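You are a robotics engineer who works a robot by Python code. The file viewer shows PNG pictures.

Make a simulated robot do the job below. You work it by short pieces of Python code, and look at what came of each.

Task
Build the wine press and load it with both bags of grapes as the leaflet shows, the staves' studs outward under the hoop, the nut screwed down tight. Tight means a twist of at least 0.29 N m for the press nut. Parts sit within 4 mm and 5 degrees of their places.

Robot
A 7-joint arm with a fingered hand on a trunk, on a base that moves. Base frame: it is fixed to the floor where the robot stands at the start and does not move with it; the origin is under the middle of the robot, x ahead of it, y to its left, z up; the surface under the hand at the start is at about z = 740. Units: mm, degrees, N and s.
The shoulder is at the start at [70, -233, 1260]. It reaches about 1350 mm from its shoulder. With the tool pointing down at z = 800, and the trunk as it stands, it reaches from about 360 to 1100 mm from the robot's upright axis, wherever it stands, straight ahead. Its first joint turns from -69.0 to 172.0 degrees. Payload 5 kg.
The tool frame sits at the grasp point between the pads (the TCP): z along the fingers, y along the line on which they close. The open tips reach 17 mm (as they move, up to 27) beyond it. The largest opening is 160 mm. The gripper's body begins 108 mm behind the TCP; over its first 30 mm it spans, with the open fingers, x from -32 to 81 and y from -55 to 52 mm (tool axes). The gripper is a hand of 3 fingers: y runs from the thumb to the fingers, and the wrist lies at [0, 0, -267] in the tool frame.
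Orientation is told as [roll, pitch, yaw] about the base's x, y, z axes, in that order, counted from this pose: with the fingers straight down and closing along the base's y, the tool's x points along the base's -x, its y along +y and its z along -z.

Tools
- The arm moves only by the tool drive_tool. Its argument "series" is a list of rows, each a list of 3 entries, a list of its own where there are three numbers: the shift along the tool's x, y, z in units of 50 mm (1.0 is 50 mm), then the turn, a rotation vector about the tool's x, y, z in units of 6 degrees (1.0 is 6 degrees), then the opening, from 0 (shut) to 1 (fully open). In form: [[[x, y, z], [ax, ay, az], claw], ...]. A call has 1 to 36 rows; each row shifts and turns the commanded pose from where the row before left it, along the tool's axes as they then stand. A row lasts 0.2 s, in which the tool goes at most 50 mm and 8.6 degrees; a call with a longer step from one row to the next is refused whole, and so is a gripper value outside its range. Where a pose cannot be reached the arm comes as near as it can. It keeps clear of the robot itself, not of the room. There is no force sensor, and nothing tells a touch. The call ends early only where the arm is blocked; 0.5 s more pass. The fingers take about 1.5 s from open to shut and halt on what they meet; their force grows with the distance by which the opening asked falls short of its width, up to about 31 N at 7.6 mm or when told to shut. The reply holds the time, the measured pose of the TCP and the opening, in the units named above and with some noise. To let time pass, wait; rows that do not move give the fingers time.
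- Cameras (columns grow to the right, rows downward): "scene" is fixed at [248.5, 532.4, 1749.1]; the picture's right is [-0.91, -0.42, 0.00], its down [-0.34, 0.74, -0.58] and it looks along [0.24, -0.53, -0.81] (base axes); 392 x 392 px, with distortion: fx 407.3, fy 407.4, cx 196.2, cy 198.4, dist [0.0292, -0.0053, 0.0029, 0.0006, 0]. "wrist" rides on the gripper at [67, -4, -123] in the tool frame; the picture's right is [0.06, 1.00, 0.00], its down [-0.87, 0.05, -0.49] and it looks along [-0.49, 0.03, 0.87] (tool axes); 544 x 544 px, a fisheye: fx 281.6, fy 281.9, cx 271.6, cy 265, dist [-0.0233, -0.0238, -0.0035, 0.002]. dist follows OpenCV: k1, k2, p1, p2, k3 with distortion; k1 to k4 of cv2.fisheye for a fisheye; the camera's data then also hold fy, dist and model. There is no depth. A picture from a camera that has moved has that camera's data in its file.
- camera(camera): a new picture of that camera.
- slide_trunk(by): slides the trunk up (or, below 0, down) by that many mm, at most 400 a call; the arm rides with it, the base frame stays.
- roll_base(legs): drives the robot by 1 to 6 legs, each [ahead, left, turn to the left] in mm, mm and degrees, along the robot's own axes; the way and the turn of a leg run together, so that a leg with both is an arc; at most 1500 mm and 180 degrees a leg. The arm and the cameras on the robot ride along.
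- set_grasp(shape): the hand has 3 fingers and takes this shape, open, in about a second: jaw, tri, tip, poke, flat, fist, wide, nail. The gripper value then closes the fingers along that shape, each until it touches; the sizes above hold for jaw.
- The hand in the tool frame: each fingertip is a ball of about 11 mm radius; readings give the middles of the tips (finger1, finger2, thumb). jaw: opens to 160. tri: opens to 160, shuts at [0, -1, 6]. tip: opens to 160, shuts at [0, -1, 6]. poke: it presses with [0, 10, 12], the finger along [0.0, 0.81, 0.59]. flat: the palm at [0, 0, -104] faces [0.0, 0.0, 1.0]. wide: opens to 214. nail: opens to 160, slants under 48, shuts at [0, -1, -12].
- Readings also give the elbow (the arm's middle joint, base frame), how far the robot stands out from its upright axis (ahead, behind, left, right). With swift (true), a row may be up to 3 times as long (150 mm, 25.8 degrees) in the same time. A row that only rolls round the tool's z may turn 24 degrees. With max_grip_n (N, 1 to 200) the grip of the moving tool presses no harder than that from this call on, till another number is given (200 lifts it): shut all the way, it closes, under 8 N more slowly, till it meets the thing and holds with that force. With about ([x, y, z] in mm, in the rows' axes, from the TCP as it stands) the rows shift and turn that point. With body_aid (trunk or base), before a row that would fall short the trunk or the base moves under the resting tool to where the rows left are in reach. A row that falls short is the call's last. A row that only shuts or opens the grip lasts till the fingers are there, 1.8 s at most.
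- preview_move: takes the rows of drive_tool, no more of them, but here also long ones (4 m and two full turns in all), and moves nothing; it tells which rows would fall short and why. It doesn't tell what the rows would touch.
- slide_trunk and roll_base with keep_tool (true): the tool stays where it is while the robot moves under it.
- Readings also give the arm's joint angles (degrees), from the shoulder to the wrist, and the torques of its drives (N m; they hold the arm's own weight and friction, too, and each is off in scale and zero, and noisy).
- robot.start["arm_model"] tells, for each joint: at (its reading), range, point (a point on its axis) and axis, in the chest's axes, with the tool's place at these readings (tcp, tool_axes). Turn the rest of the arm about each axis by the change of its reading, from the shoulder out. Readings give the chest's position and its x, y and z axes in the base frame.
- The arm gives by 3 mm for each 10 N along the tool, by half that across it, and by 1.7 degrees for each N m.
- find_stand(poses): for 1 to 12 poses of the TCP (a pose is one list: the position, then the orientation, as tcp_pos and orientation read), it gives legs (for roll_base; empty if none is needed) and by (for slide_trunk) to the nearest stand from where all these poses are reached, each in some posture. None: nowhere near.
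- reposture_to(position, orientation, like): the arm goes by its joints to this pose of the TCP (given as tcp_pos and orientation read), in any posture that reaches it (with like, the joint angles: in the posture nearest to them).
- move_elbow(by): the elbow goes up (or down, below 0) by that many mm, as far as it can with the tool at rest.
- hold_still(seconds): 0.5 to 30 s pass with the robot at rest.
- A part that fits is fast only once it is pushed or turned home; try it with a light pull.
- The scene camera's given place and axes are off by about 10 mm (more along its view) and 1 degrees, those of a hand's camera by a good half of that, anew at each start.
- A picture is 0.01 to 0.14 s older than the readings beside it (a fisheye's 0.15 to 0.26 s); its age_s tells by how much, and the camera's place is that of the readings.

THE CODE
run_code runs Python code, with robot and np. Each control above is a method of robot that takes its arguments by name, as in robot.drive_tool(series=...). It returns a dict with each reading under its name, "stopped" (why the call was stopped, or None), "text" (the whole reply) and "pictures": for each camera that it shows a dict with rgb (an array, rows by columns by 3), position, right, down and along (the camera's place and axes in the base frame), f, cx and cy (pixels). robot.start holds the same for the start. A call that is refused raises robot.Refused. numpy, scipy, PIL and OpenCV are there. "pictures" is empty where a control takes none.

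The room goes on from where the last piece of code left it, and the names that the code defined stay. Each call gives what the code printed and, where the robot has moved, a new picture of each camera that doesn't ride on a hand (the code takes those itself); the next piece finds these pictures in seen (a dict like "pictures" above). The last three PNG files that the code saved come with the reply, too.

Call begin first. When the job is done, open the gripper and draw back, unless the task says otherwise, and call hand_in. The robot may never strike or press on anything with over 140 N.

Request:
begin()

```text
The code runs in /workdir/runs/start0.
t: 0.0
tcp_pos: [653.5, 263.5, 1136.5]
orientation: [0.0, 0.1, 0.0]
opening: 160.0
shape: jaw
fingertips: [[14.7, 89.5, 7.3], [-14.4, 89.9, 6.8], [-0.1, -92.1, 4.8]]
joint angles: [117.5, -3.5, -95.2, 88.7, -83.7, 27.4, 92.5]
joint torques: [32.54, 8.28, 21.94, -3.18, -0.14, 0.5, -0.48]
elbow: [566.6, -162.5, 1513.9]
trunk travel left (down, up): [-650.0, 290.0]
robot x, y, heading: [1.2, 0.7, 0.1]
stands out: [706.0, 280.0, 366.0, 307.0]
chest position: [5.2, 0.7, 1259.6]
chest axes: [[1.0, 0.0, -0.0046], [0.0, 1.0, 0.0007], [0.0046, -0.0007, 1.0]]
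at 0 s; pictures: scene
```

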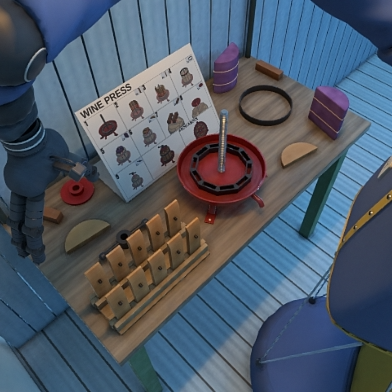

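```python
from PIL import Image
import cv2, json
print({k:(v if k not in('pictures',) else None) for k,v in robot.start.items()})
r=robot.camera(camera='wrist')
p=r['pictures']['wrist']
print({k:v for k,v in p.items() if k!='rgb'})
Image.fromarray(p['rgb']).resize((1088,1088),Image.LANCZOS).save('w.png')
s=robot.start['pictures']['scene']
print({k:v for k,v in s.items() if k!='rgb'})
Image.fromarray(s['rgb']).resize((1176,1176),Image.LANCZOS).save('s.png')
```

```text
{'stopped': None, 'text': 't: 0.0\ntcp_pos: [653.5, 263.5, 1136.5]\norientation: [0.0, 0.1, 0.0]\nopening: 160.0\nshape: jaw\nfingertips: [[14.7, 89.5, 7.3], [-14.4, 89.9, 6.8], [-0.1, -92.1, 4.8]]\njoint angles: [117.5, -3.5, -95.2, 88.7, -83.7, 27.4, 92.5]\njoint torques: [32.54, 8.28, 21.94, -3.18, -0.14, 0.5, -0.48]\nelbow: [566.6, -162.5, 1513.9]\ntrunk travel left (down, up): [-650.0, 290.0]\nrobot x, y, heading: [1.2, 0.7, 0.1]\nstands out: [706.0, 280.0, 366.0, 307.0]\nchest position: [5.2, 0.7, 1259.6]\nchest axes: [[1.0, 0.0, -0.0046], [0.0, 1.0, 0.0007], [0.0046, -0.0007, 1.0]]', 't': 0.0, 'tcp_pos': [653.5, 263.5, 1136.5], 'orientation': [0.0, 0.1, 0.0], 'opening': 160.0, 'shape': 'jaw', 'fingertips': [[14.7, 89.5, 7.3], [-14.4, 89.9, 6.8], [-0.1, -92.1, 4.8]], 'joint angles': [117.5, -3.5, -95.2, 88.7, -83.7, 27.4, 92.5], 'joint torques': [32.54, 8.28, 21.94, -3.18, -0.14, 0.5, -0.48], 'elbow': [566.6, -162.5, 1513.9], 'trunk travel left (down, up)': [-650.0, 290.0], 'robot x, y, heading': [1.2, 0.7, 0.1], 'stands out': [706.0, 280.0, 366.0, 307.0], 'chest position': [5.2, 0.7, 1259.6], 'chest axes': [[1.0, 0.0, -0.0046], [0.0, 1.0, 0.0007], [0.0046, -0.0007, 1.0]], 'pictures': None, 'arm_model': {'at': [117.49, -3.5, -95.16, 88.73, -83.7, 27.37, 92.51], 'range': [[-66.0, 170.0], [-23.0, 147.0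], [-147.0, 147.0], [2.0, 144.0], [-84.0, 84.0], [-115.0, 115.0], [-172.0, 172.0]], 'point': [[64.2, -144.4, 0.9], [64.2, -232.4, 1.0], [213.0, -222.0, 79.3], [559.8, -160.5, 257.9], [596.3, 263.1, 233.9], [640.3, 264.9, 150.6], [640.8, 264.9, 95.6]], 'axis': [[0.0, -1.0, 0.0007], [0.4656, -0.0006, -0.885], [0.8833, 0.0613, 0.4647], [-0.4686, 0.0903, 0.8788], [0.8834, 0.0393, 0.467], [-0.0438, 0.999, -0.0012], [0.0083, -0.0008, -1.0]], 'slides': [False, False, False, False, False, False, False], 'tcp': [642.5, 264.7, -116.2], 'tool_axes': [[-1.0, -0.0001, -0.0083], [-0.0001, 1.0, -0.0008], [0.0083, -0.0008, -1.0]]}}
{'position': array([ 587.3,  258.2, 1258.9]), 'right': array([-6.150e-02,  9.981e-01, -3.000e-04]), 'down': array([0.8699, 0.0538, 0.4903]), 'along': array([ 0.4894,  0.0299, -0.8716]), 'f': 281.6, 'cx': 271.6, 'cy': 265.0, 'fy': 281.9, 'dist': array([-0.0233, -0.0238, -0.0035,  0.002 ]), 'model': 'fisheye', 'age_s': 0.26}
{'position': array([ 248.5,  532.4, 1749.1]), 'right': array([-0.9072, -0.4207,  0.    ]), 'down': array([-0.3424,  0.7383, -0.581 ]), 'along': array([ 0.2445, -0.5271, -0.8139]), 'f': 407.3, 'cx': 196.2, 'cy': 198.4, 'fy': 407.4, 'dist': array([ 0.0292, -0.0053,  0.0029,  0.0006,  0.    ]), 'model': 'radial', 'age_s': 0.039}
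at 0 s; pictures: w.png, s.png
```

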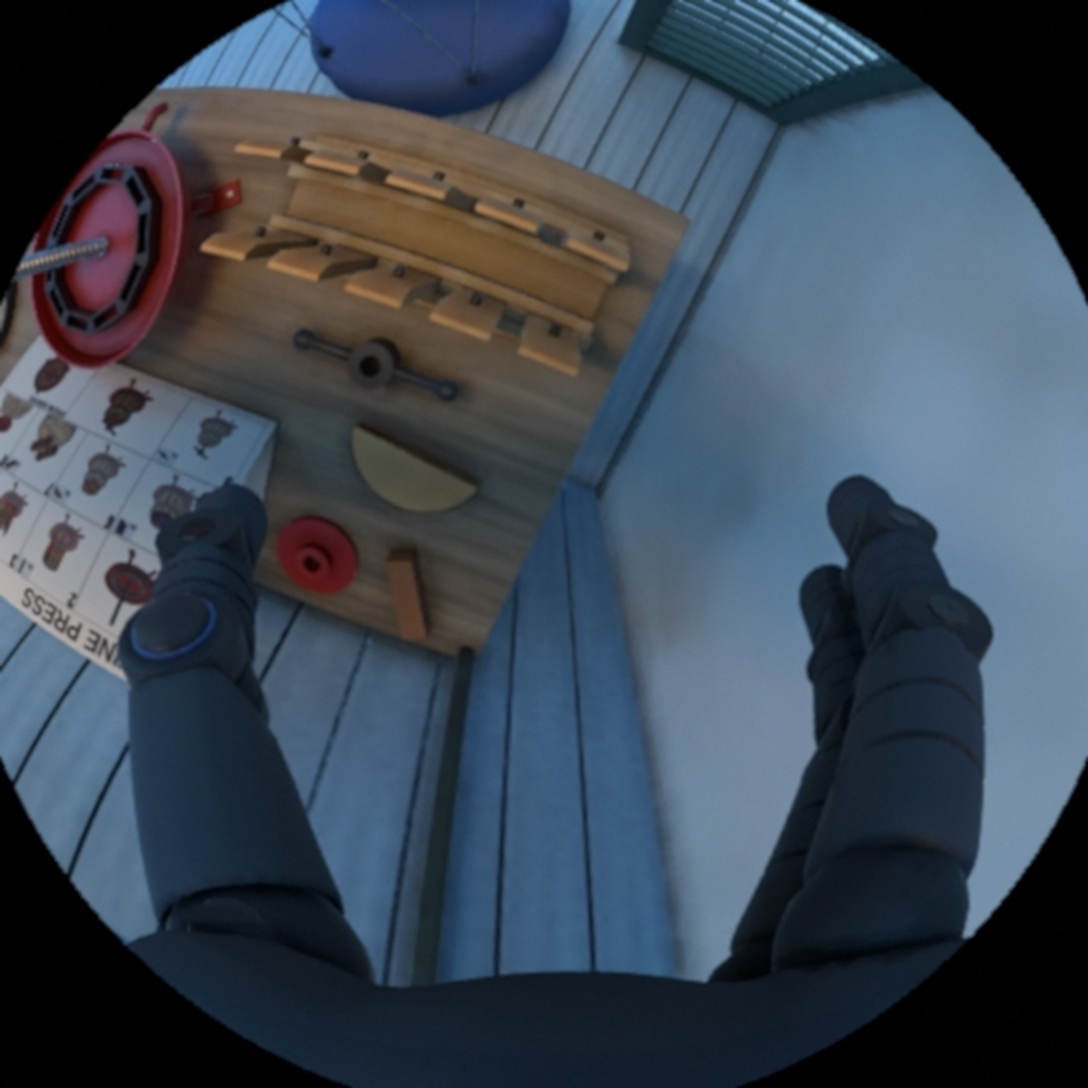

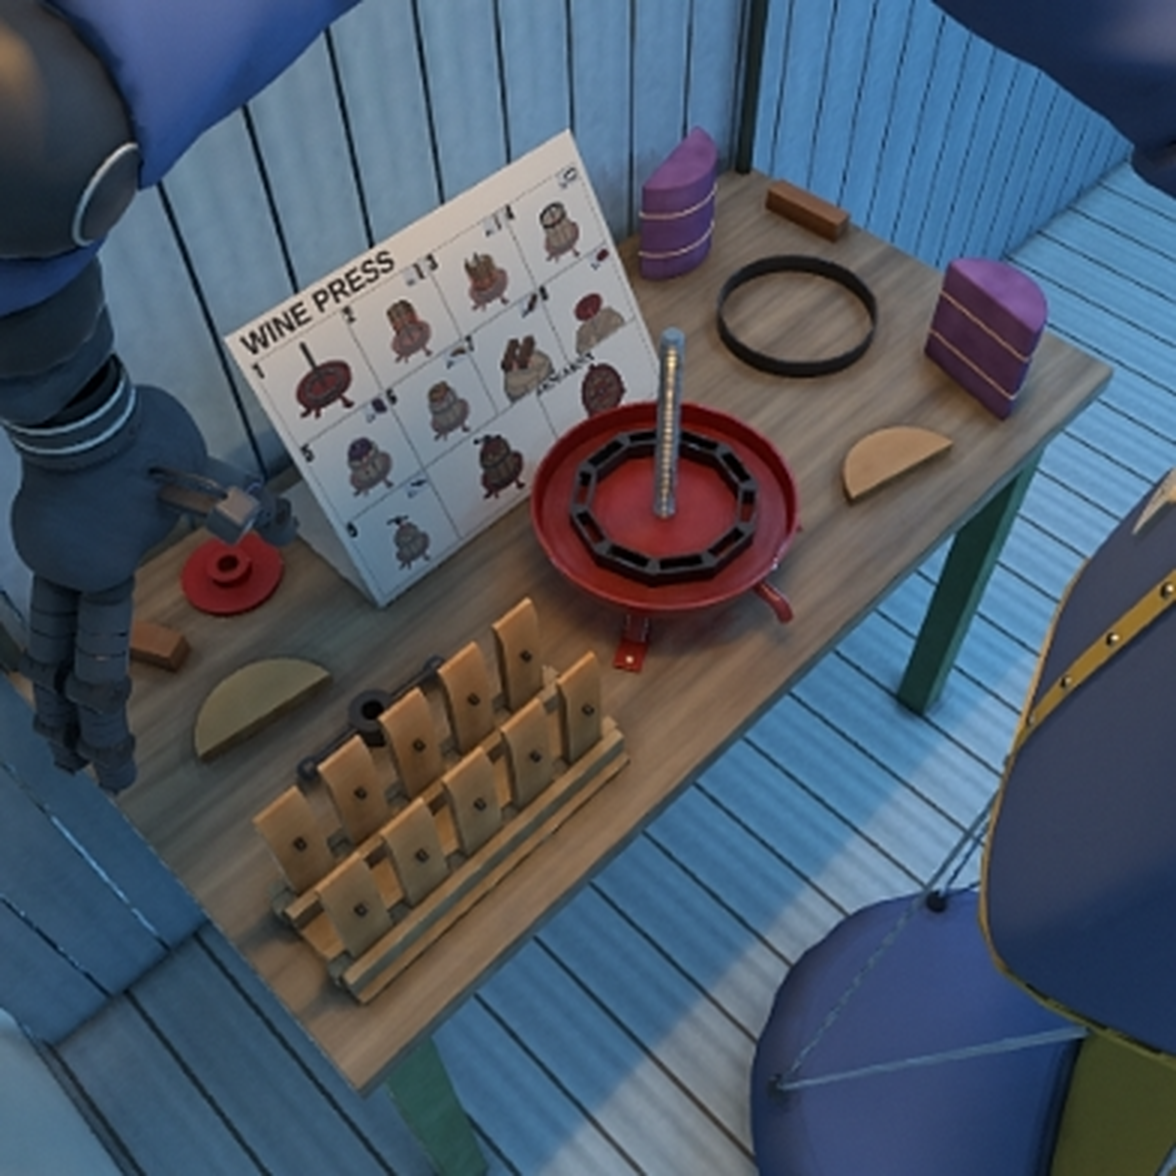

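```python
lib = r'''
import numpy as np, cv2, json, time
from PIL import Image, ImageDraw
from scipy.spatial.transform import Rotation as Rot
np.set_printoptions(precision=2, suppress=True, linewidth=160)
R0=np.diag([-1.,1.,-1.])
def o2R(o): return Rot.from_euler('xyz',o,degrees=True).as_matrix()@R0
def R2o(R): return Rot.from_matrix(R@R0.T).as_euler('xyz',degrees=True)
def camR(p): 
    M=np.array([p['right'],p['down'],p['along']],float).T
    u,s,vt=np.linalg.svd(M); return u@vt
def Kof(p): return np.array([[p['f'],0,p['cx']],[0,p['fy'],p['cy']],[0,0,1.]])
def rays_c(p,uv):
    uv=np.array(uv,float).reshape(-1,2)
    if p['model']=='fisheye':
        x=(uv[:,0]-p['cx'])/p['f']; y=(uv[:,1]-p['cy'])/p['fy']
        td=np.hypot(x,y); k=p['dist']; t=td.copy()
        for i in range(20):
            f=t*(1+k[0]*t**2+k[1]*t**4+k[2]*t**6+k[3]*t**8)-td
            df=1+3*k[0]*t**2+5*k[1]*t**4+7*k[2]*t**6+9*k[3]*t**8
            t=t-f/df
        s=np.sin(t)/np.maximum(td,1e-9)
        return np.c_[x*s,y*s,np.cos(t)]
    n=cv2.undistortPoints(uv.reshape(-1,1,2),Kof(p),np.array(p['dist'],float)).reshape(-1,2)
    d=np.c_[n,np.ones(len(n))]; return d/np.linalg.norm(d,axis=1)[:,None]
def rays(p,uv): return rays_c(p,uv)@camR(p).T
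def proj(p,P):
    P=np.array(P,float).reshape(-1,3); c=(P-p['position'])@camR(p)
    if p['model']=='fisheye':
        r=np.hypot(c[:,0],c[:,1]); t=np.arctan2(r,c[:,2]); k=p['dist']
        td=t*(1+k[0]*t**2+k[1]*t**4+k[2]*t**6+k[3]*t**8)
        td=np.where(t>1.45,10,td)
        s=td/np.maximum(r,1e-9)
        return np.c_[p['cx']+p['f']*c[:,0]*s,p['cy']+p['fy']*c[:,1]*s]
    uv,_=cv2.projectPoints(c,np.zeros(3),np.zeros(3),Kof(p),np.array(p['dist'],float)); return uv.reshape(-1,2)
def onz(p,uv,z):
    d=rays(p,uv); t=(z-p['position'][2])/d[:,2]; return p['position']+d*t[:,None]
def tri(obs):
    A=np.zeros((3,3)); b=np.zeros(3); L=[]
    for p,uv in obs:
        d=rays(p,uv)[0]; M=np.eye(3)-np.outer(d,d); A+=M; b+=M@p['position']; L.append((M,p['position']))
    X=np.linalg.solve(A,b); return X,[round(float(np.linalg.norm(M@(X-o))),1) for M,o in L]
def ortho(p,x0,x1,y0,y1,z,s=2.0,grid=50,name=None):
    # picture up = +x, picture right = -y
    xs=np.arange(x1,x0,-1/s); ys=np.arange(y1,y0,-1/s)
    X,Y=np.meshgrid(xs,ys,indexing='ij'); P=np.c_[X.ravel(),Y.ravel(),np.full(X.size,z)]
    uv=proj(p,P).astype(np.float32).reshape(len(xs),len(ys),2)
    im=cv2.remap(p['rgb'],uv[...,0],uv[...,1],cv2.INTER_CUBIC)
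    I=Image.fromarray(im); d=ImageDraw.Draw(I,'RGBA')
    if grid:
        for x in np.arange(np.ceil(x0/grid)*grid,x1,grid):
            d.line([(0,(x1-x)*s),(I.width,(x1-x)*s)],fill=(255,255,0,70)); d.text((2,(x1-x)*s),str(int(x)),fill=(255,255,0,255))
        for y in np.arange(np.ceil(y0/grid)*grid,y1,grid):
            d.line([((y1-y)*s,0),((y1-y)*s,I.height)],fill=(255,255,0,70)); d.text(((y1-y)*s+2,2),str(int(y)),fill=(255,255,0,255))
    if name: I.save(name)
    return I
def gam(a,g=0.7): return (255*(a/255.)**g).astype(np.uint8)
def show(p,name='w.png',box=None,s=2,pts=None,lines=None,g=0.75,ticks=True):
    a=gam(p['rgb'],g)
    if box is None: box=(0,0,a.shape[1],a.shape[0])
    x0,y0,x1,y1=[int(v) for v in box]
    I=Image.fromarray(a).crop((x0,y0,x1,y1)).resize((int((x1-x0)*s),int((y1-y0)*s)),Image.BICUBIC); d=ImageDraw.Draw(I,'RGBA')
    T=lambda uv:((uv[0]+.5-x0)*s,(uv[1]+.5-y0)*s)
    if ticks:
        st=50 if s<3 else (20 if s<6 else 10)
        for x in range(-(-x0//st)*st,x1,st):
            u=T((x,0))[0]; d.line([(u,0),(u,8)],fill=(255,255,0,255)); d.text((u+2,8),str(x),fill=(255,255,0,255))
        for y in range(-(-y0//st)*st,y1,st):
            v=T((0,y))[1]; d.line([(0,v),(8,v)],fill=(255,255,0,255)); d.text((10,v-4),str(y),fill=(255,255,0,255))
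    if pts is not None:
        for uv in proj(p,pts):
            u,v=T(uv); d.ellipse([u-2,v-2,u+2,v+2],outline=(0,255,0,255))
    if lines is not None:
        for L in lines:
            d.line([T(uv) for uv in proj(p,L)],fill=(0,255,0,170))
    if name: I.save(name)
    return I
'''
open('lib.py','w').write(lib); exec(lib)
S0=robot.start['pictures']['scene']; W0=p
ortho(S0,200,1100,-800,500,740,s=0.9,grid=100,name='o1.png')
ortho(W0,200,1100,-800,500,740,s=0.9,grid=100,name='o2.png')
print(tri([(S0,(672/3,333/3)),(W0,(0,140))]))
print(tri([(S0,(628/3,660/3)),(W0,(230/2,194/2))]))
print(tri([(S0,(229/3,562/3)),(W0,(312/2,563/2))]))
print(tri([(S0,(382/3,605/3)),(W0,(276/2,421/2))]))
print(tri([(S0,(360/3,1088/3)),(W0,(690/2,219/2))]))
```

```text
(array([ 545.09, -313.03,  907.65]), [21.4, 21.4])
(array([ 504.45, -116.24,  649.85]), [3.5, 3.5])
(array([ 598.39,  249.25, 1227.73]), [9.0, 9.0])
(array([ 837.27, -129.22,  529.45]), [8.2, 8.2])
(array([535.39, 387.84, 705.15]), [14.3, 14.3])
at 0 s; pictures: o1.png, o2.png
```

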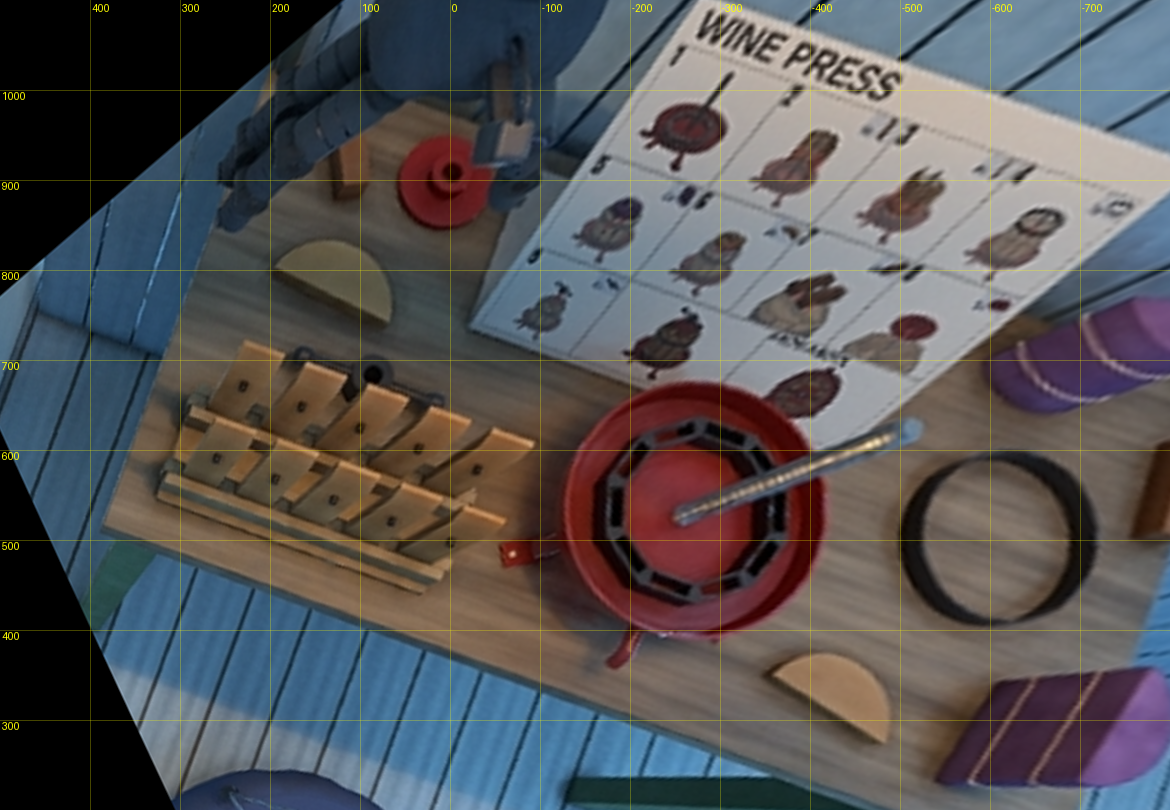

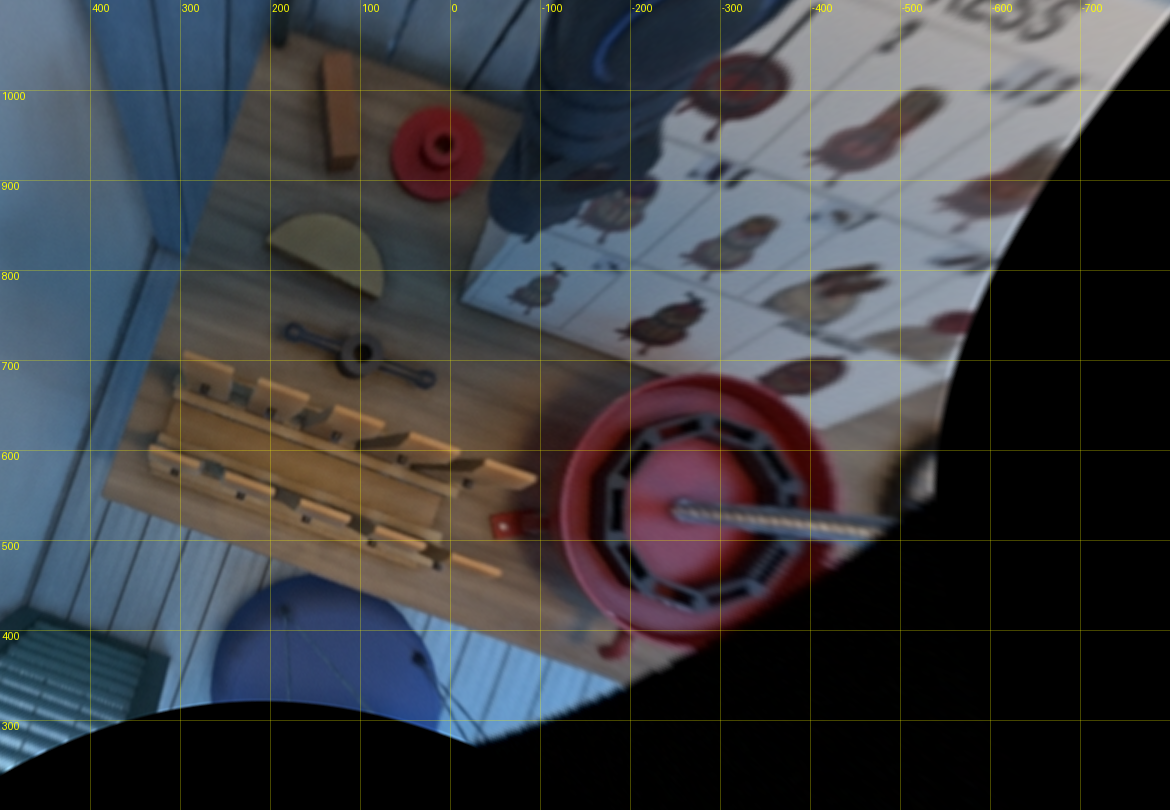

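```python
lib2 = r'''
ST={'r':None,'g':1.0,'p':None,'R':None}
def upd(r):
    ST['r']=r; return r
def pose(r=None):
    r=r or ST['r']; return np.array(r['tcp_pos'],float),o2R(r['orientation'])
def sync():
    ST['p'],ST['R']=pose()
def mkrows(p0,Ra,wps,g0,step=40,astep=7.5):
    rows=[]; p=np.array(p0,float); R=Ra.copy(); g=g0
    for w in wps:
        p1=np.array(w[0],float) if w[0] is not None else p.copy(); R1=w[1] if w[1] is not None else R.copy()
        g1=w[2] if len(w)>2 and w[2] is not None else g
        st=w[3] if len(w)>3 else step
        rv=Rot.from_matrix(R.T@R1).as_rotvec(degrees=True)
        pure=np.linalg.norm(rv[:2])<0.01 and np.linalg.norm(p1-p)<0.01
        n=max(1,int(np.ceil(np.linalg.norm(p1-p)/st-1e-6)),int(np.ceil(np.linalg.norm(rv)/(astep)-1e-6)))
        dp=(p1-p)/n; dR=Rot.from_rotvec(rv/n,degrees=True).as_matrix()
        for i in range(n):
            rows.append([list(map(float,R.T@dp/50)),list(map(float,rv/n/6)),float(np.clip(g1,0,1))]); p=p+dp; R=R@dR
        g=g1
    return rows,p,R,g
def brief(r=None):
    r=r or ST['r']
    print('t',r['t'],'pos',r['tcp_pos'],'ori',r['orientation'],'open',r['opening'],'q',r['joint angles'],'stopped',r['stopped'])
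def path(wps,step=40,astep=7.5,quiet=False,**kw):
    rows,p,R,g=mkrows(ST['p'],ST['R'],wps,ST['g'],step,astep)
    for i in range(0,len(rows),36):
        r=upd(robot.drive_tool(series=rows[i:i+36],**kw))
        if r['stopped']:
            print('STOPPED',r['text']); sync(); ST['g']=g; raise RuntimeError('stopped')
    ST['p'],ST['R'],ST['g']=p,R,g
    pm,Rm=pose()
    if not quiet: print('at',pm,'err',pm-p,'aerr',Rot.from_matrix(Rm@R.T).as_rotvec(degrees=True),'open',r['opening'],'q',r['joint angles'])
    return r
def go(p=None,R=None,g=None,**kw): return path([(p,R,g)],**kw)
def prev(wps,step=50,astep=8.5):
    rows,p,R,g=mkrows(ST['p'],ST['R'],wps,ST['g'],1e4,170)
    r=robot.preview_move(series=rows); print(r['text']); return r
PICS={}
def snap(key=None,cam='wrist'):
    r=robot.camera(camera=cam); p=r['pictures'][cam]
    if 'tcp_pos' in r: upd(r)
    p['tcp'],p['Rt']=pose()
    if key: PICS[key]=p
    return p
def Rz(a): return Rot.from_euler('z',a,degrees=True).as_matrix()
def Ry(a): return Rot.from_euler('y',a,degrees=True).as_matrix()
def Rx(a): return Rot.from_euler('x',a,degrees=True).as_matrix()
CAM_T=np.array([67,-4,-123.])
'''
open('lib2.py','w').write(lib2); exec(lib2)
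print(r.keys()); print(r['text'])
upd(robot.start); sync()
prev([([600,-120,1100],o2R([0,-20,-18]))])
```

```text
dict_keys(['stopped', 'text', 'taken', 'pictures'])
taken
every row is in reach
fingertips at the last pose, as now bent (base frame): [[615.0, -30.0, 1090.0], [642.0, -39.0, 1100.0], [572.0, -208.0, 1097.0]]
at 0 s; pictures: scene
```

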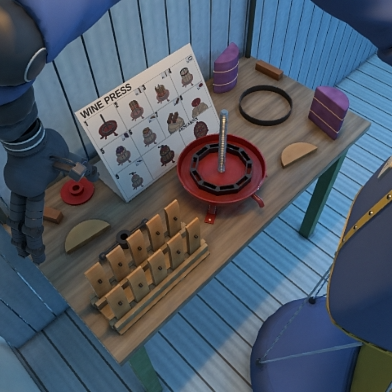

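```python
go([660,-190,1120],o2R([0,-15,-18]))
robot.hold_still(seconds=0.5)
p=snap('a1')
Image.fromarray(gam(p['rgb'])).rotate(180).resize((1088,1088),Image.LANCZOS).save('w.png')
print(ST['r']['text'])
```

```text
at [ 659.6 -190.4 1123.9] err [-0.4 -0.4  3.9] aerr [0.09 0.29 0.1 ] open 160.1 q [136.9, 36.0, -120.9, 127.0, -71.1, 14.3, 102.9]
t: 3.5
tcp_pos: [659.6, -190.4, 1123.9]
orientation: [0.0, -14.7, -17.9]
opening: 160.1
shape: jaw
fingertips: [[14.9, 89.4, 5.4], [-14.9, 90.3, 5.7], [-0.1, -92.1, 4.8]]
joint angles: [136.9, 36.0, -120.9, 127.0, -71.1, 14.3, 102.9]
joint torques: [25.16, -9.09, 18.14, -4.2, -0.58, 0.23, -0.5]
elbow: [407.1, -534.2, 1594.6]
joints allow a turn about the tool's z of: [70.0, -270.0]
trunk travel left (down, up): [-650.0, 290.0]
robot x, y, heading: [1.2, 0.7, 0.1]
stands out: [717.0, 280.0, 280.0, 638.0]
chest position: [4.4, -4.0, 1259.4]
chest axes: [[1.0, -0.0002, -0.0037], [0.0002, 1.0, 0.0038], [0.0037, -0.0038, 1.0]]
at 4 s; pictures: scene, w.png
```

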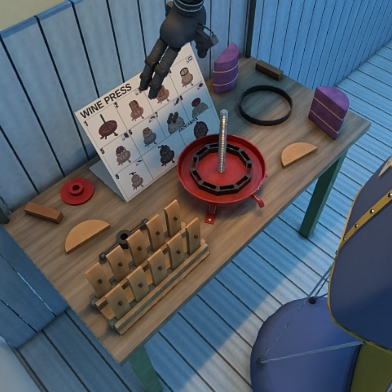

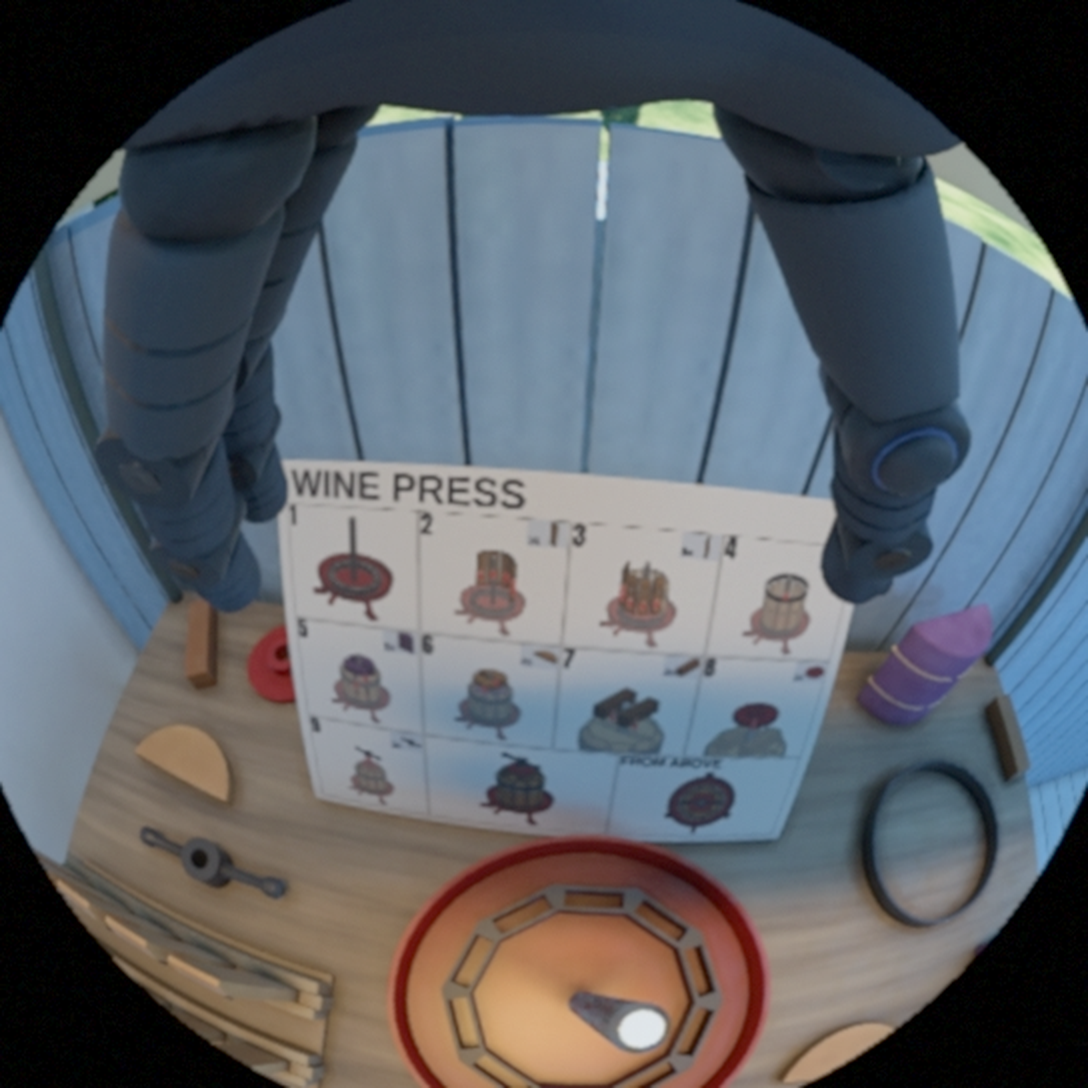

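```python
go([640,-100,1120],o2R([0,0,-18]))
upd(robot.hold_still(seconds=0.5))
p=snap('a2')
show(PICS['a1'],'a1.png'); show(p,'a2.png')
```

```text
at [ 638.4 -101.  1122.3] err [-1.6 -1.   2.3] aerr [ 0.06 -0.13  0.2 ] open 160.1 q [132.7, 29.5, -116.9, 119.2, -68.6, 29.7, 104.3]
at 6 s; pictures: scene, a1.png, a2.png
```

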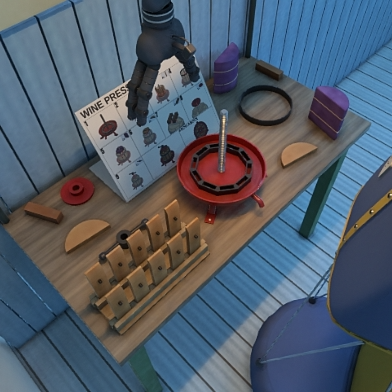

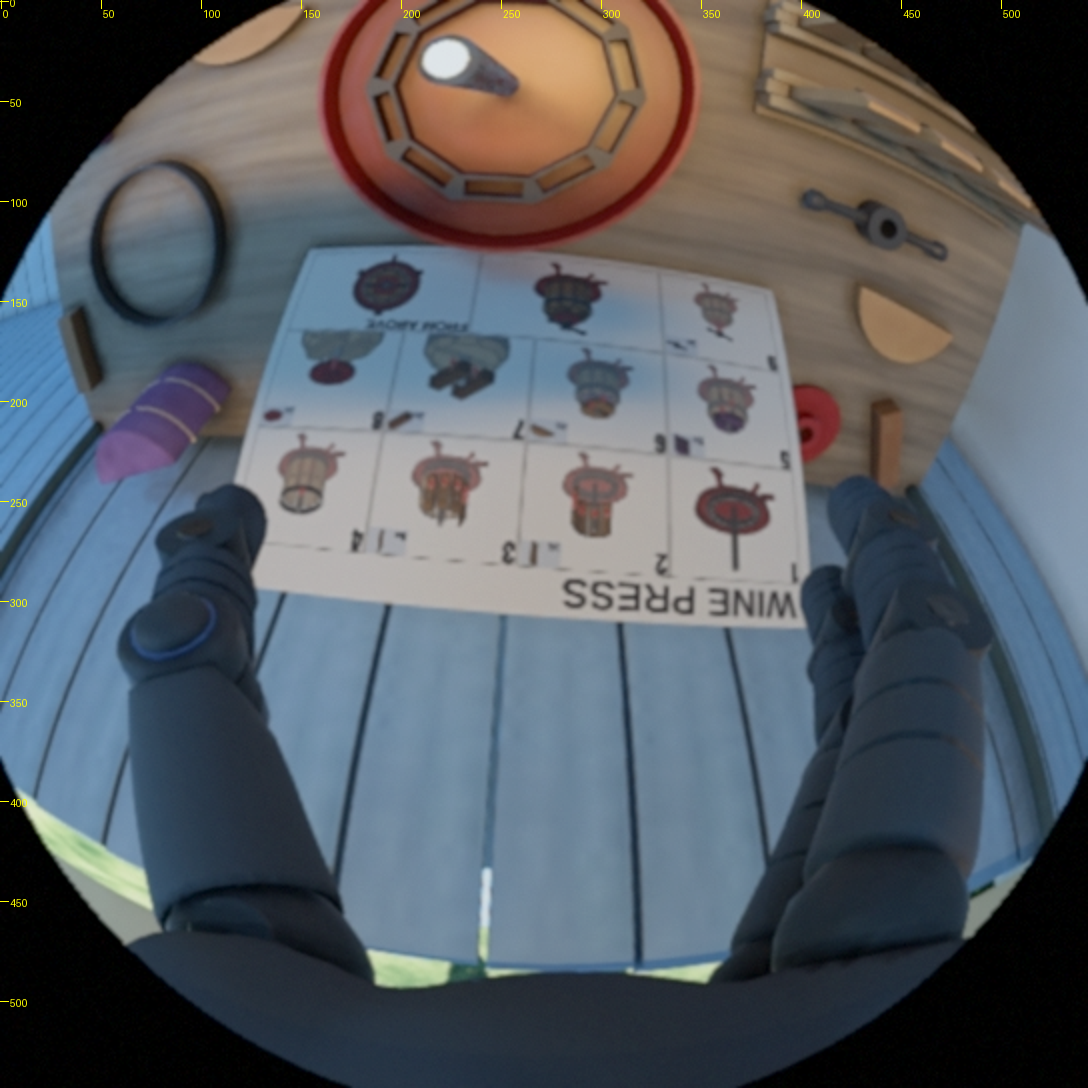

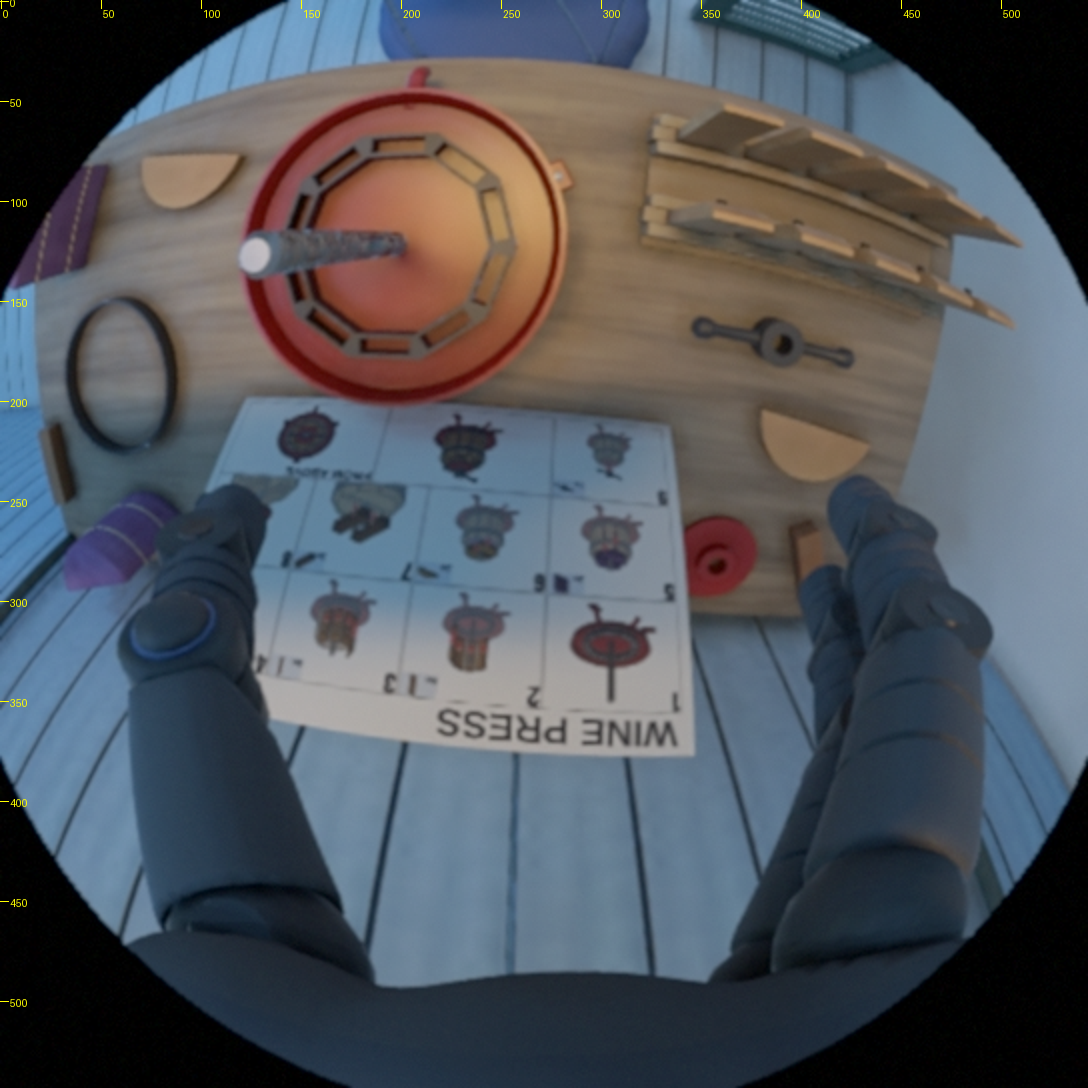

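```python
a1,a2=PICS['a1'],PICS['a2']
h=lambda x,y,s=2,x0=0,y0=0:(x/s-.5+x0,y/s-.5+y0)
print('BL',tri([(a1,h(773,290)),(a2,h(670,425)),(W0,h(276,421))]))
print('BR',tri([(a1,h(309,249)),(a2,h(246,397))]))
print('TL',tri([(a1,h(806,628)),(a2,h(695,755))]))
print('spindle top',tri([(a1,h(446,59)),(a2,h(255,255))]))
print('nut',tri([(a1,h(888,229)),(a2,h(783,344)),(W0,h(370,367))]))
print('half corner',tri([(a1,h(953,338)),(a2,h(870,446)),(W0,h(477,488))]))
print('half corner',tri([(a1,h(862,287)),(a2,h(762,409)),(W0,h(355,427))]))
print('bolt',tri([(a2,h(559,177)),(W0,h(230,194))]))
for p in (a1,a2,W0): print(p['position'],p['along'])
```

```text
BL (array([764.52,  -9.68, 746.02]), [2.0, 0.9, 2.1])
BR (array([ 622.87, -405.49,  749.67]), [0.3, 0.3])
TL (array([920.95, -58.93, 997.2 ]), [1.3, 1.3])
spindle top (array([ 540.45, -192.27, 1040.82]), [0.1, 0.1])
nut (array([701.56, 105.94, 768.57]), [1.7, 1.8, 0.3])
half corner (array([827.21, 205.62, 755.86]), [2.9, 1.4, 1.9])
half corner (array([766.1 ,  82.72, 753.23]), [1.9, 1.9, 0.4])
bolt (array([516.29, -58.11, 740.9 ]), [0.7, 0.7])
[ 566.7 -165.3 1224. ] [ 0.67 -0.19 -0.72]
[ 574.1  -86.4 1244.7] [ 0.48 -0.12 -0.87]
[ 587.3  258.2 1258.9] [ 0.49  0.03 -0.87]
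at 6 s; pictures: none, as the robot has not moved
```

```python
LO=np.array([764.5,-9.7,746.]); eu=np.array([622.9,-405.5,746])-LO; eu/=np.linalg.norm(eu)
ev=np.array([921,-58.9,997.2])-LO; ev-=eu*(ev@eu); ev/=np.linalg.norm(ev); en=np.cross(eu,ev); print(eu,ev,en)
def rect(p,u0,u1,v0,v1,s=4,g=0.7):
    us=np.arange(u0,u1,1/s); vs=np.arange(v1,v0,-1/s); U,V=np.meshgrid(us,vs)
    P=LO+U.reshape(-1,1)*eu+V.reshape(-1,1)*ev
    uv=proj(p,P).astype(np.float32).reshape(len(vs),len(us),2)
    return Image.fromarray(gam(cv2.remap(p['rgb'],uv[...,0],uv[...,1],cv2.INTER_CUBIC),g))
def snapavg(key=None,n=6):
    upd(robot.hold_still(seconds=0.5))
    ps=[snap() for i in range(n)]
    p=dict(ps[-1]); p['rgb']=np.clip(np.mean([q['rgb'].astype(float) for q in ps],0)+.5,0,255).astype(np.uint8)
    for k in ('position','right','down','along'): p[k]=np.mean([q[k] for q in ps],0)
    if key: PICS[key]=p
    return p
Rl=o2R([0,0,-19.7])
def tcp_for(u,v,d,R=Rl): return LO+u*eu+v*ev+d*en-R@CAM_T
for u,v in ((110,215),(310,215),(310,140),(110,140)):
    t=tcp_for(u,v,178); print(t,(t-LO)@en)
t=tcp_for(110,215,178)
path([([t[0],t[1],1100],Rl),(t,Rl)],step=30)
p=snapavg('l1'); rect(p,0,220,90,300,s=5).save('l1.png')
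```

```text
[-0.34 -0.94  0.  ] [ 0.51 -0.18  0.84] [-0.79  0.28  0.55]
[ 762.15 -121.46  900.33] 54.66958150205913
[ 694.78 -309.77  900.33] 54.669581502059096
[ 656.19 -295.96  837.52] 54.66958150205913
[ 723.56 -107.65  837.52] 54.66958150205917
at [ 760.5 -121.5  902.3] err [-1.65 -0.04  1.97] aerr [-0.16 -0.15  0.2 ] open 160.1 q [115.1, 25.3, -126.7, 104.7, -60.2, 15.1, 95.7]
at 10 s; pictures: scene, l1.png
```

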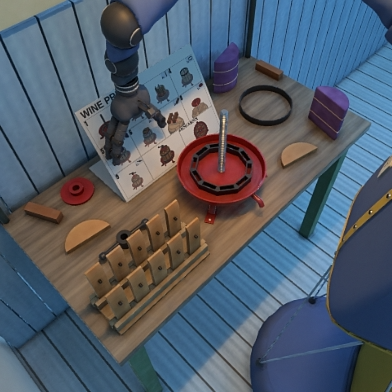

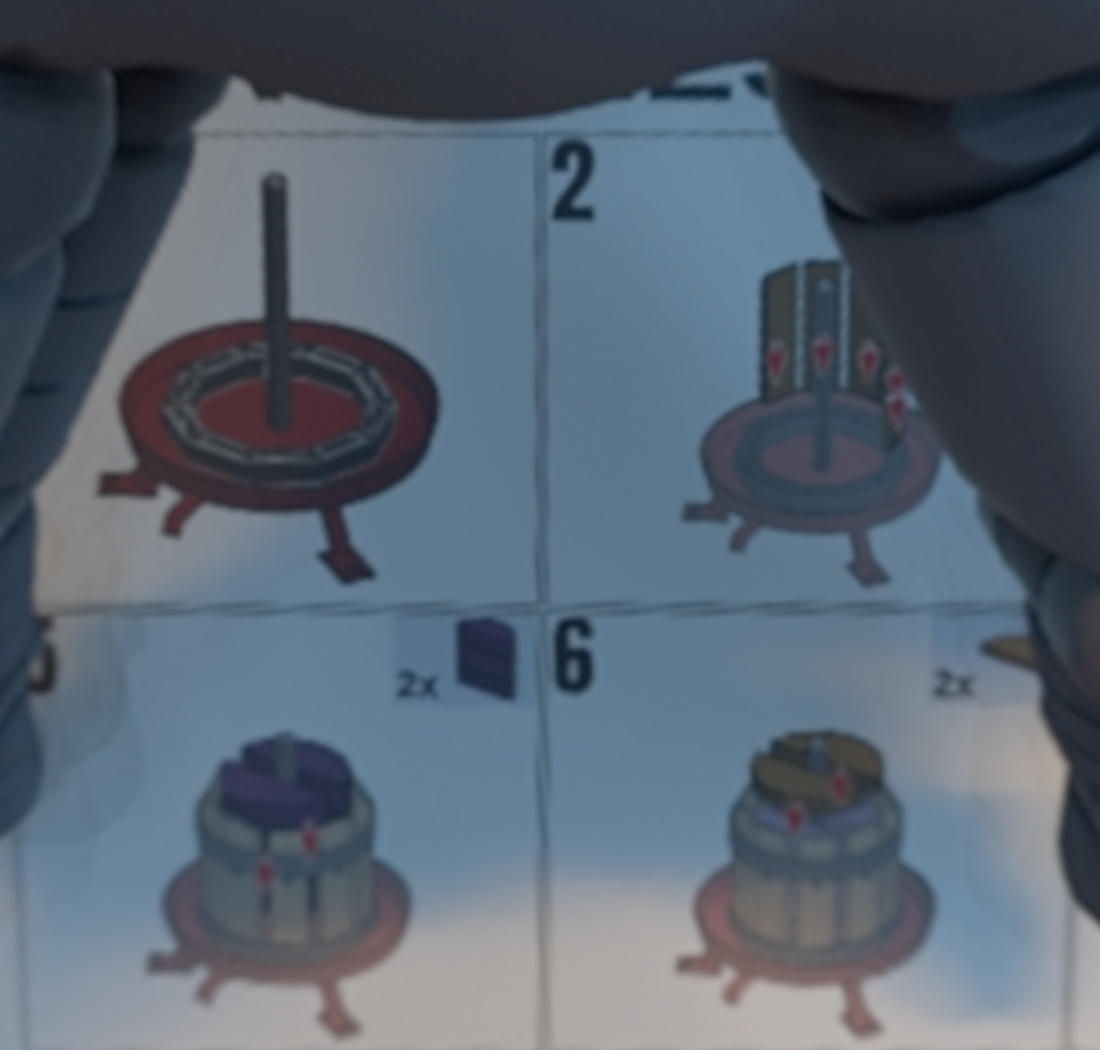

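```python
for k,u in (('l2',170),('l3',265),('l4',360)):
    go(tcp_for(u,225,172),Rl,step=30)
    p=snapavg(k); rect(p,u-85,u+85,0,290,s=4.5).save(k+'.png')
```

```text
at [ 749.5 -180.8  907.3] err [-2.32  0.68  1.87] aerr [-0.07 -0.19  0.2 ] open 160.1 q [114.8, 32.0, -125.5, 107.2, -63.4, 13.2, 91.4]
at [ 717.9 -271.1  908.2] err [-1.91 -0.17  2.77] aerr [-0.1  -0.28  0.2 ] open 160.1 q [114.9, 42.4, -124.6, 111.6, -67.5, 10.1, 85.3]
at [ 687.7 -360.4  908.2] err [-0.11 -0.02  2.77] aerr [-0.1  -0.28  0.2 ] open 160.1 q [118.1, 51.3, -128.2, 114.1, -68.9, 8.9, 78.3]
at 15 s; pictures: scene, l2.png, l3.png, l4.png
```

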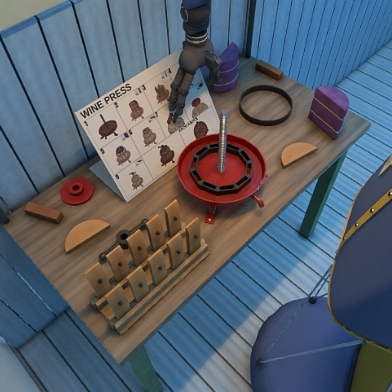

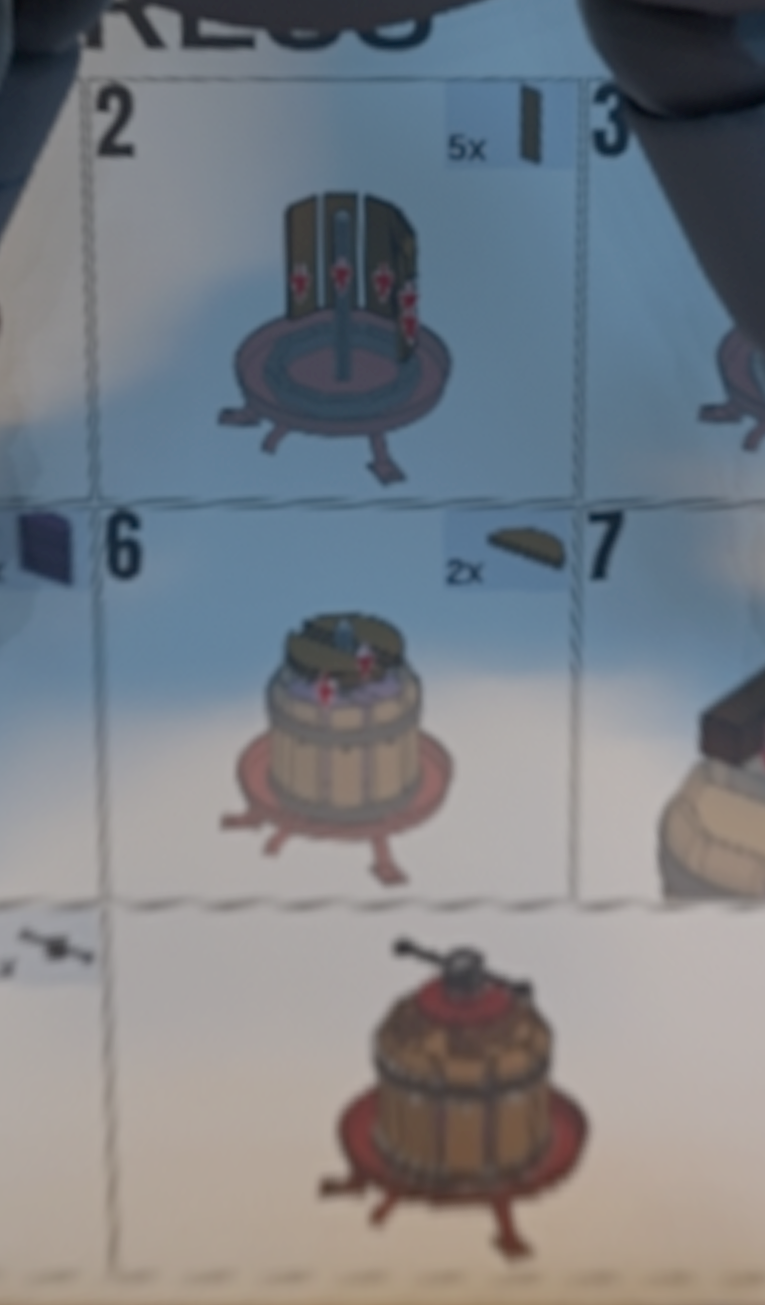

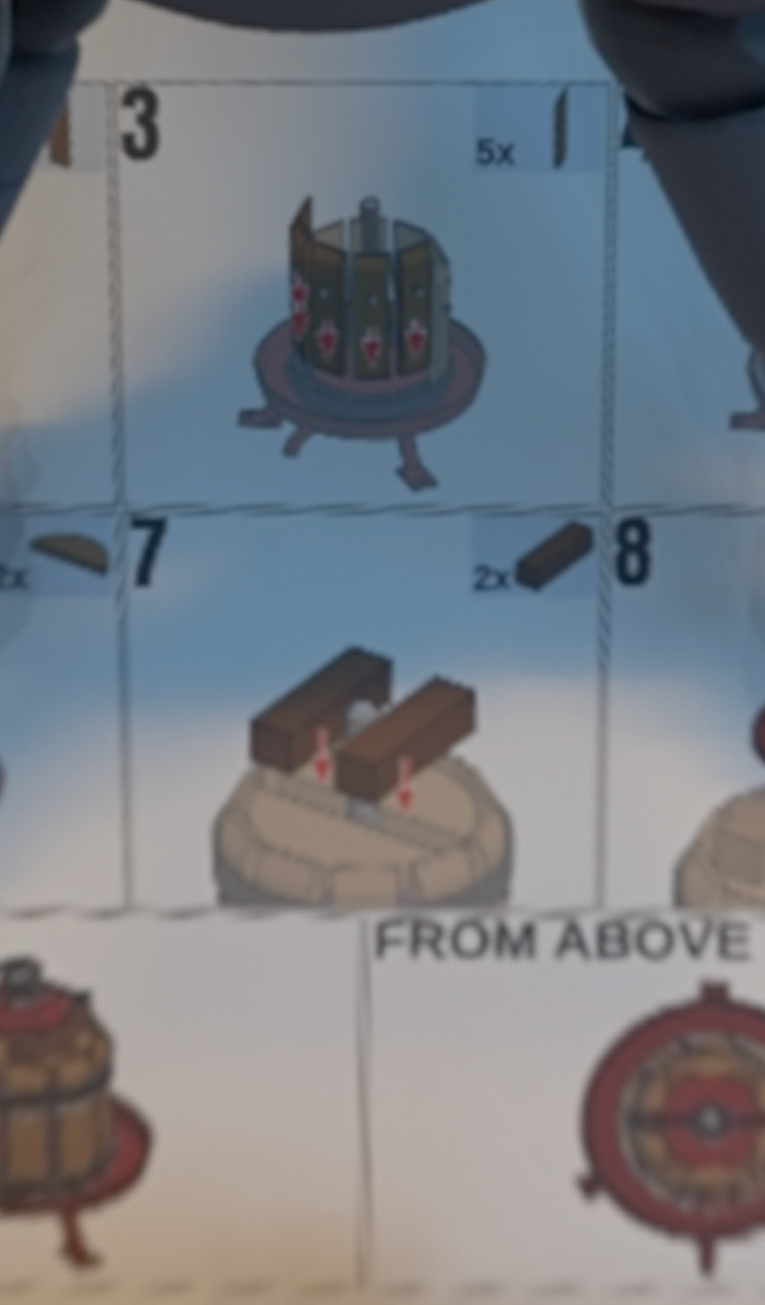

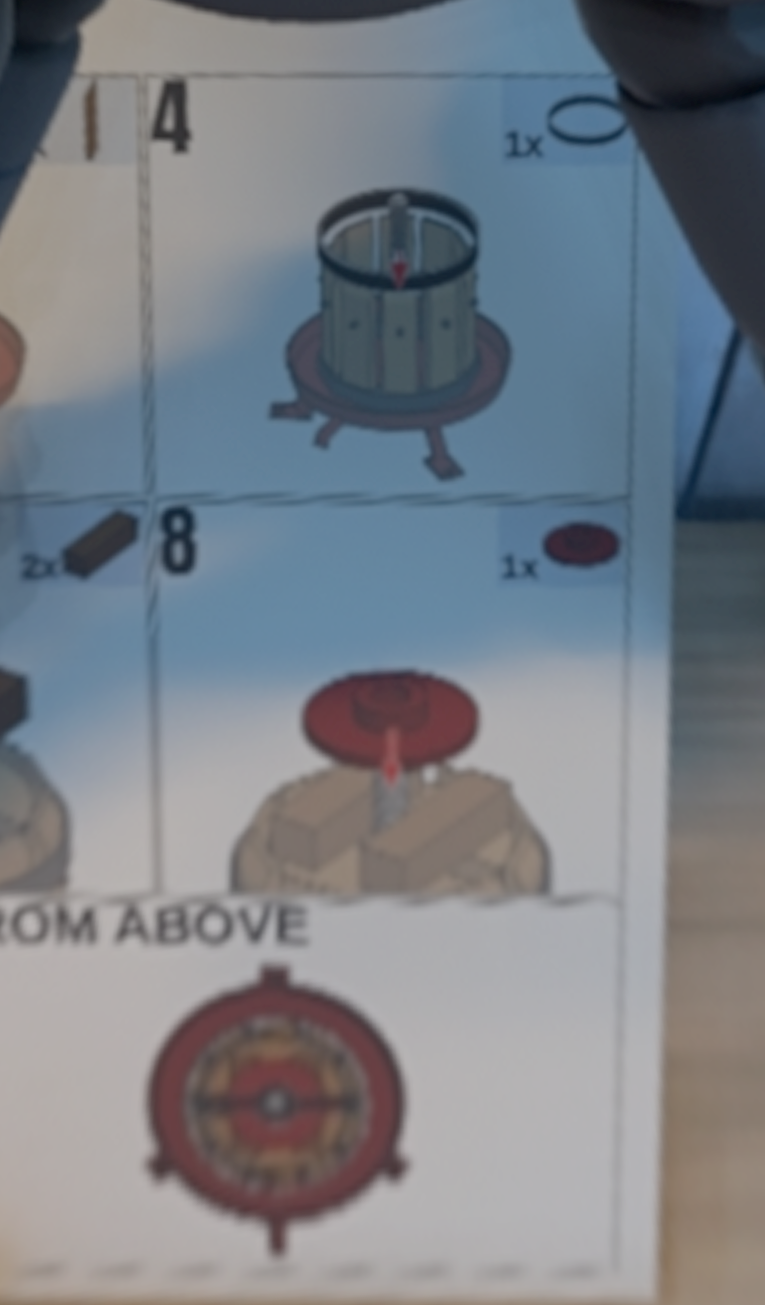

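```python
go(tcp_for(362,160,174),Rl,step=25)
p=snapavg('l5',10); rect(p,305,420,80,180,s=9).save('l5.png')
R35=o2R([0,-35,-19.7])
t=tcp_for(368,80,182,R35); print(t,(t-LO)@en)
t0=tcp_for(368,150,190,R35)
prev([(t0,R35),(t,R35)])
```

```text
at [ 650.4 -349.6  854.7] err [-1.72  0.13  2.62] aerr [-0.29 -0.22  0.2 ] open 160.1 q [112.1, 53.2, -126.0, 118.4, -68.3, 2.5, 81.2]
[ 657.64 -358.1   850.13] 42.89291143716277
every row is in reach
fingertips at the last pose, as now bent (base frame): [[679.0, -270.0, 839.0], [702.0, -278.0, 856.0], [628.0, -445.0, 848.0]]
at 16 s; pictures: scene, l5.png
```

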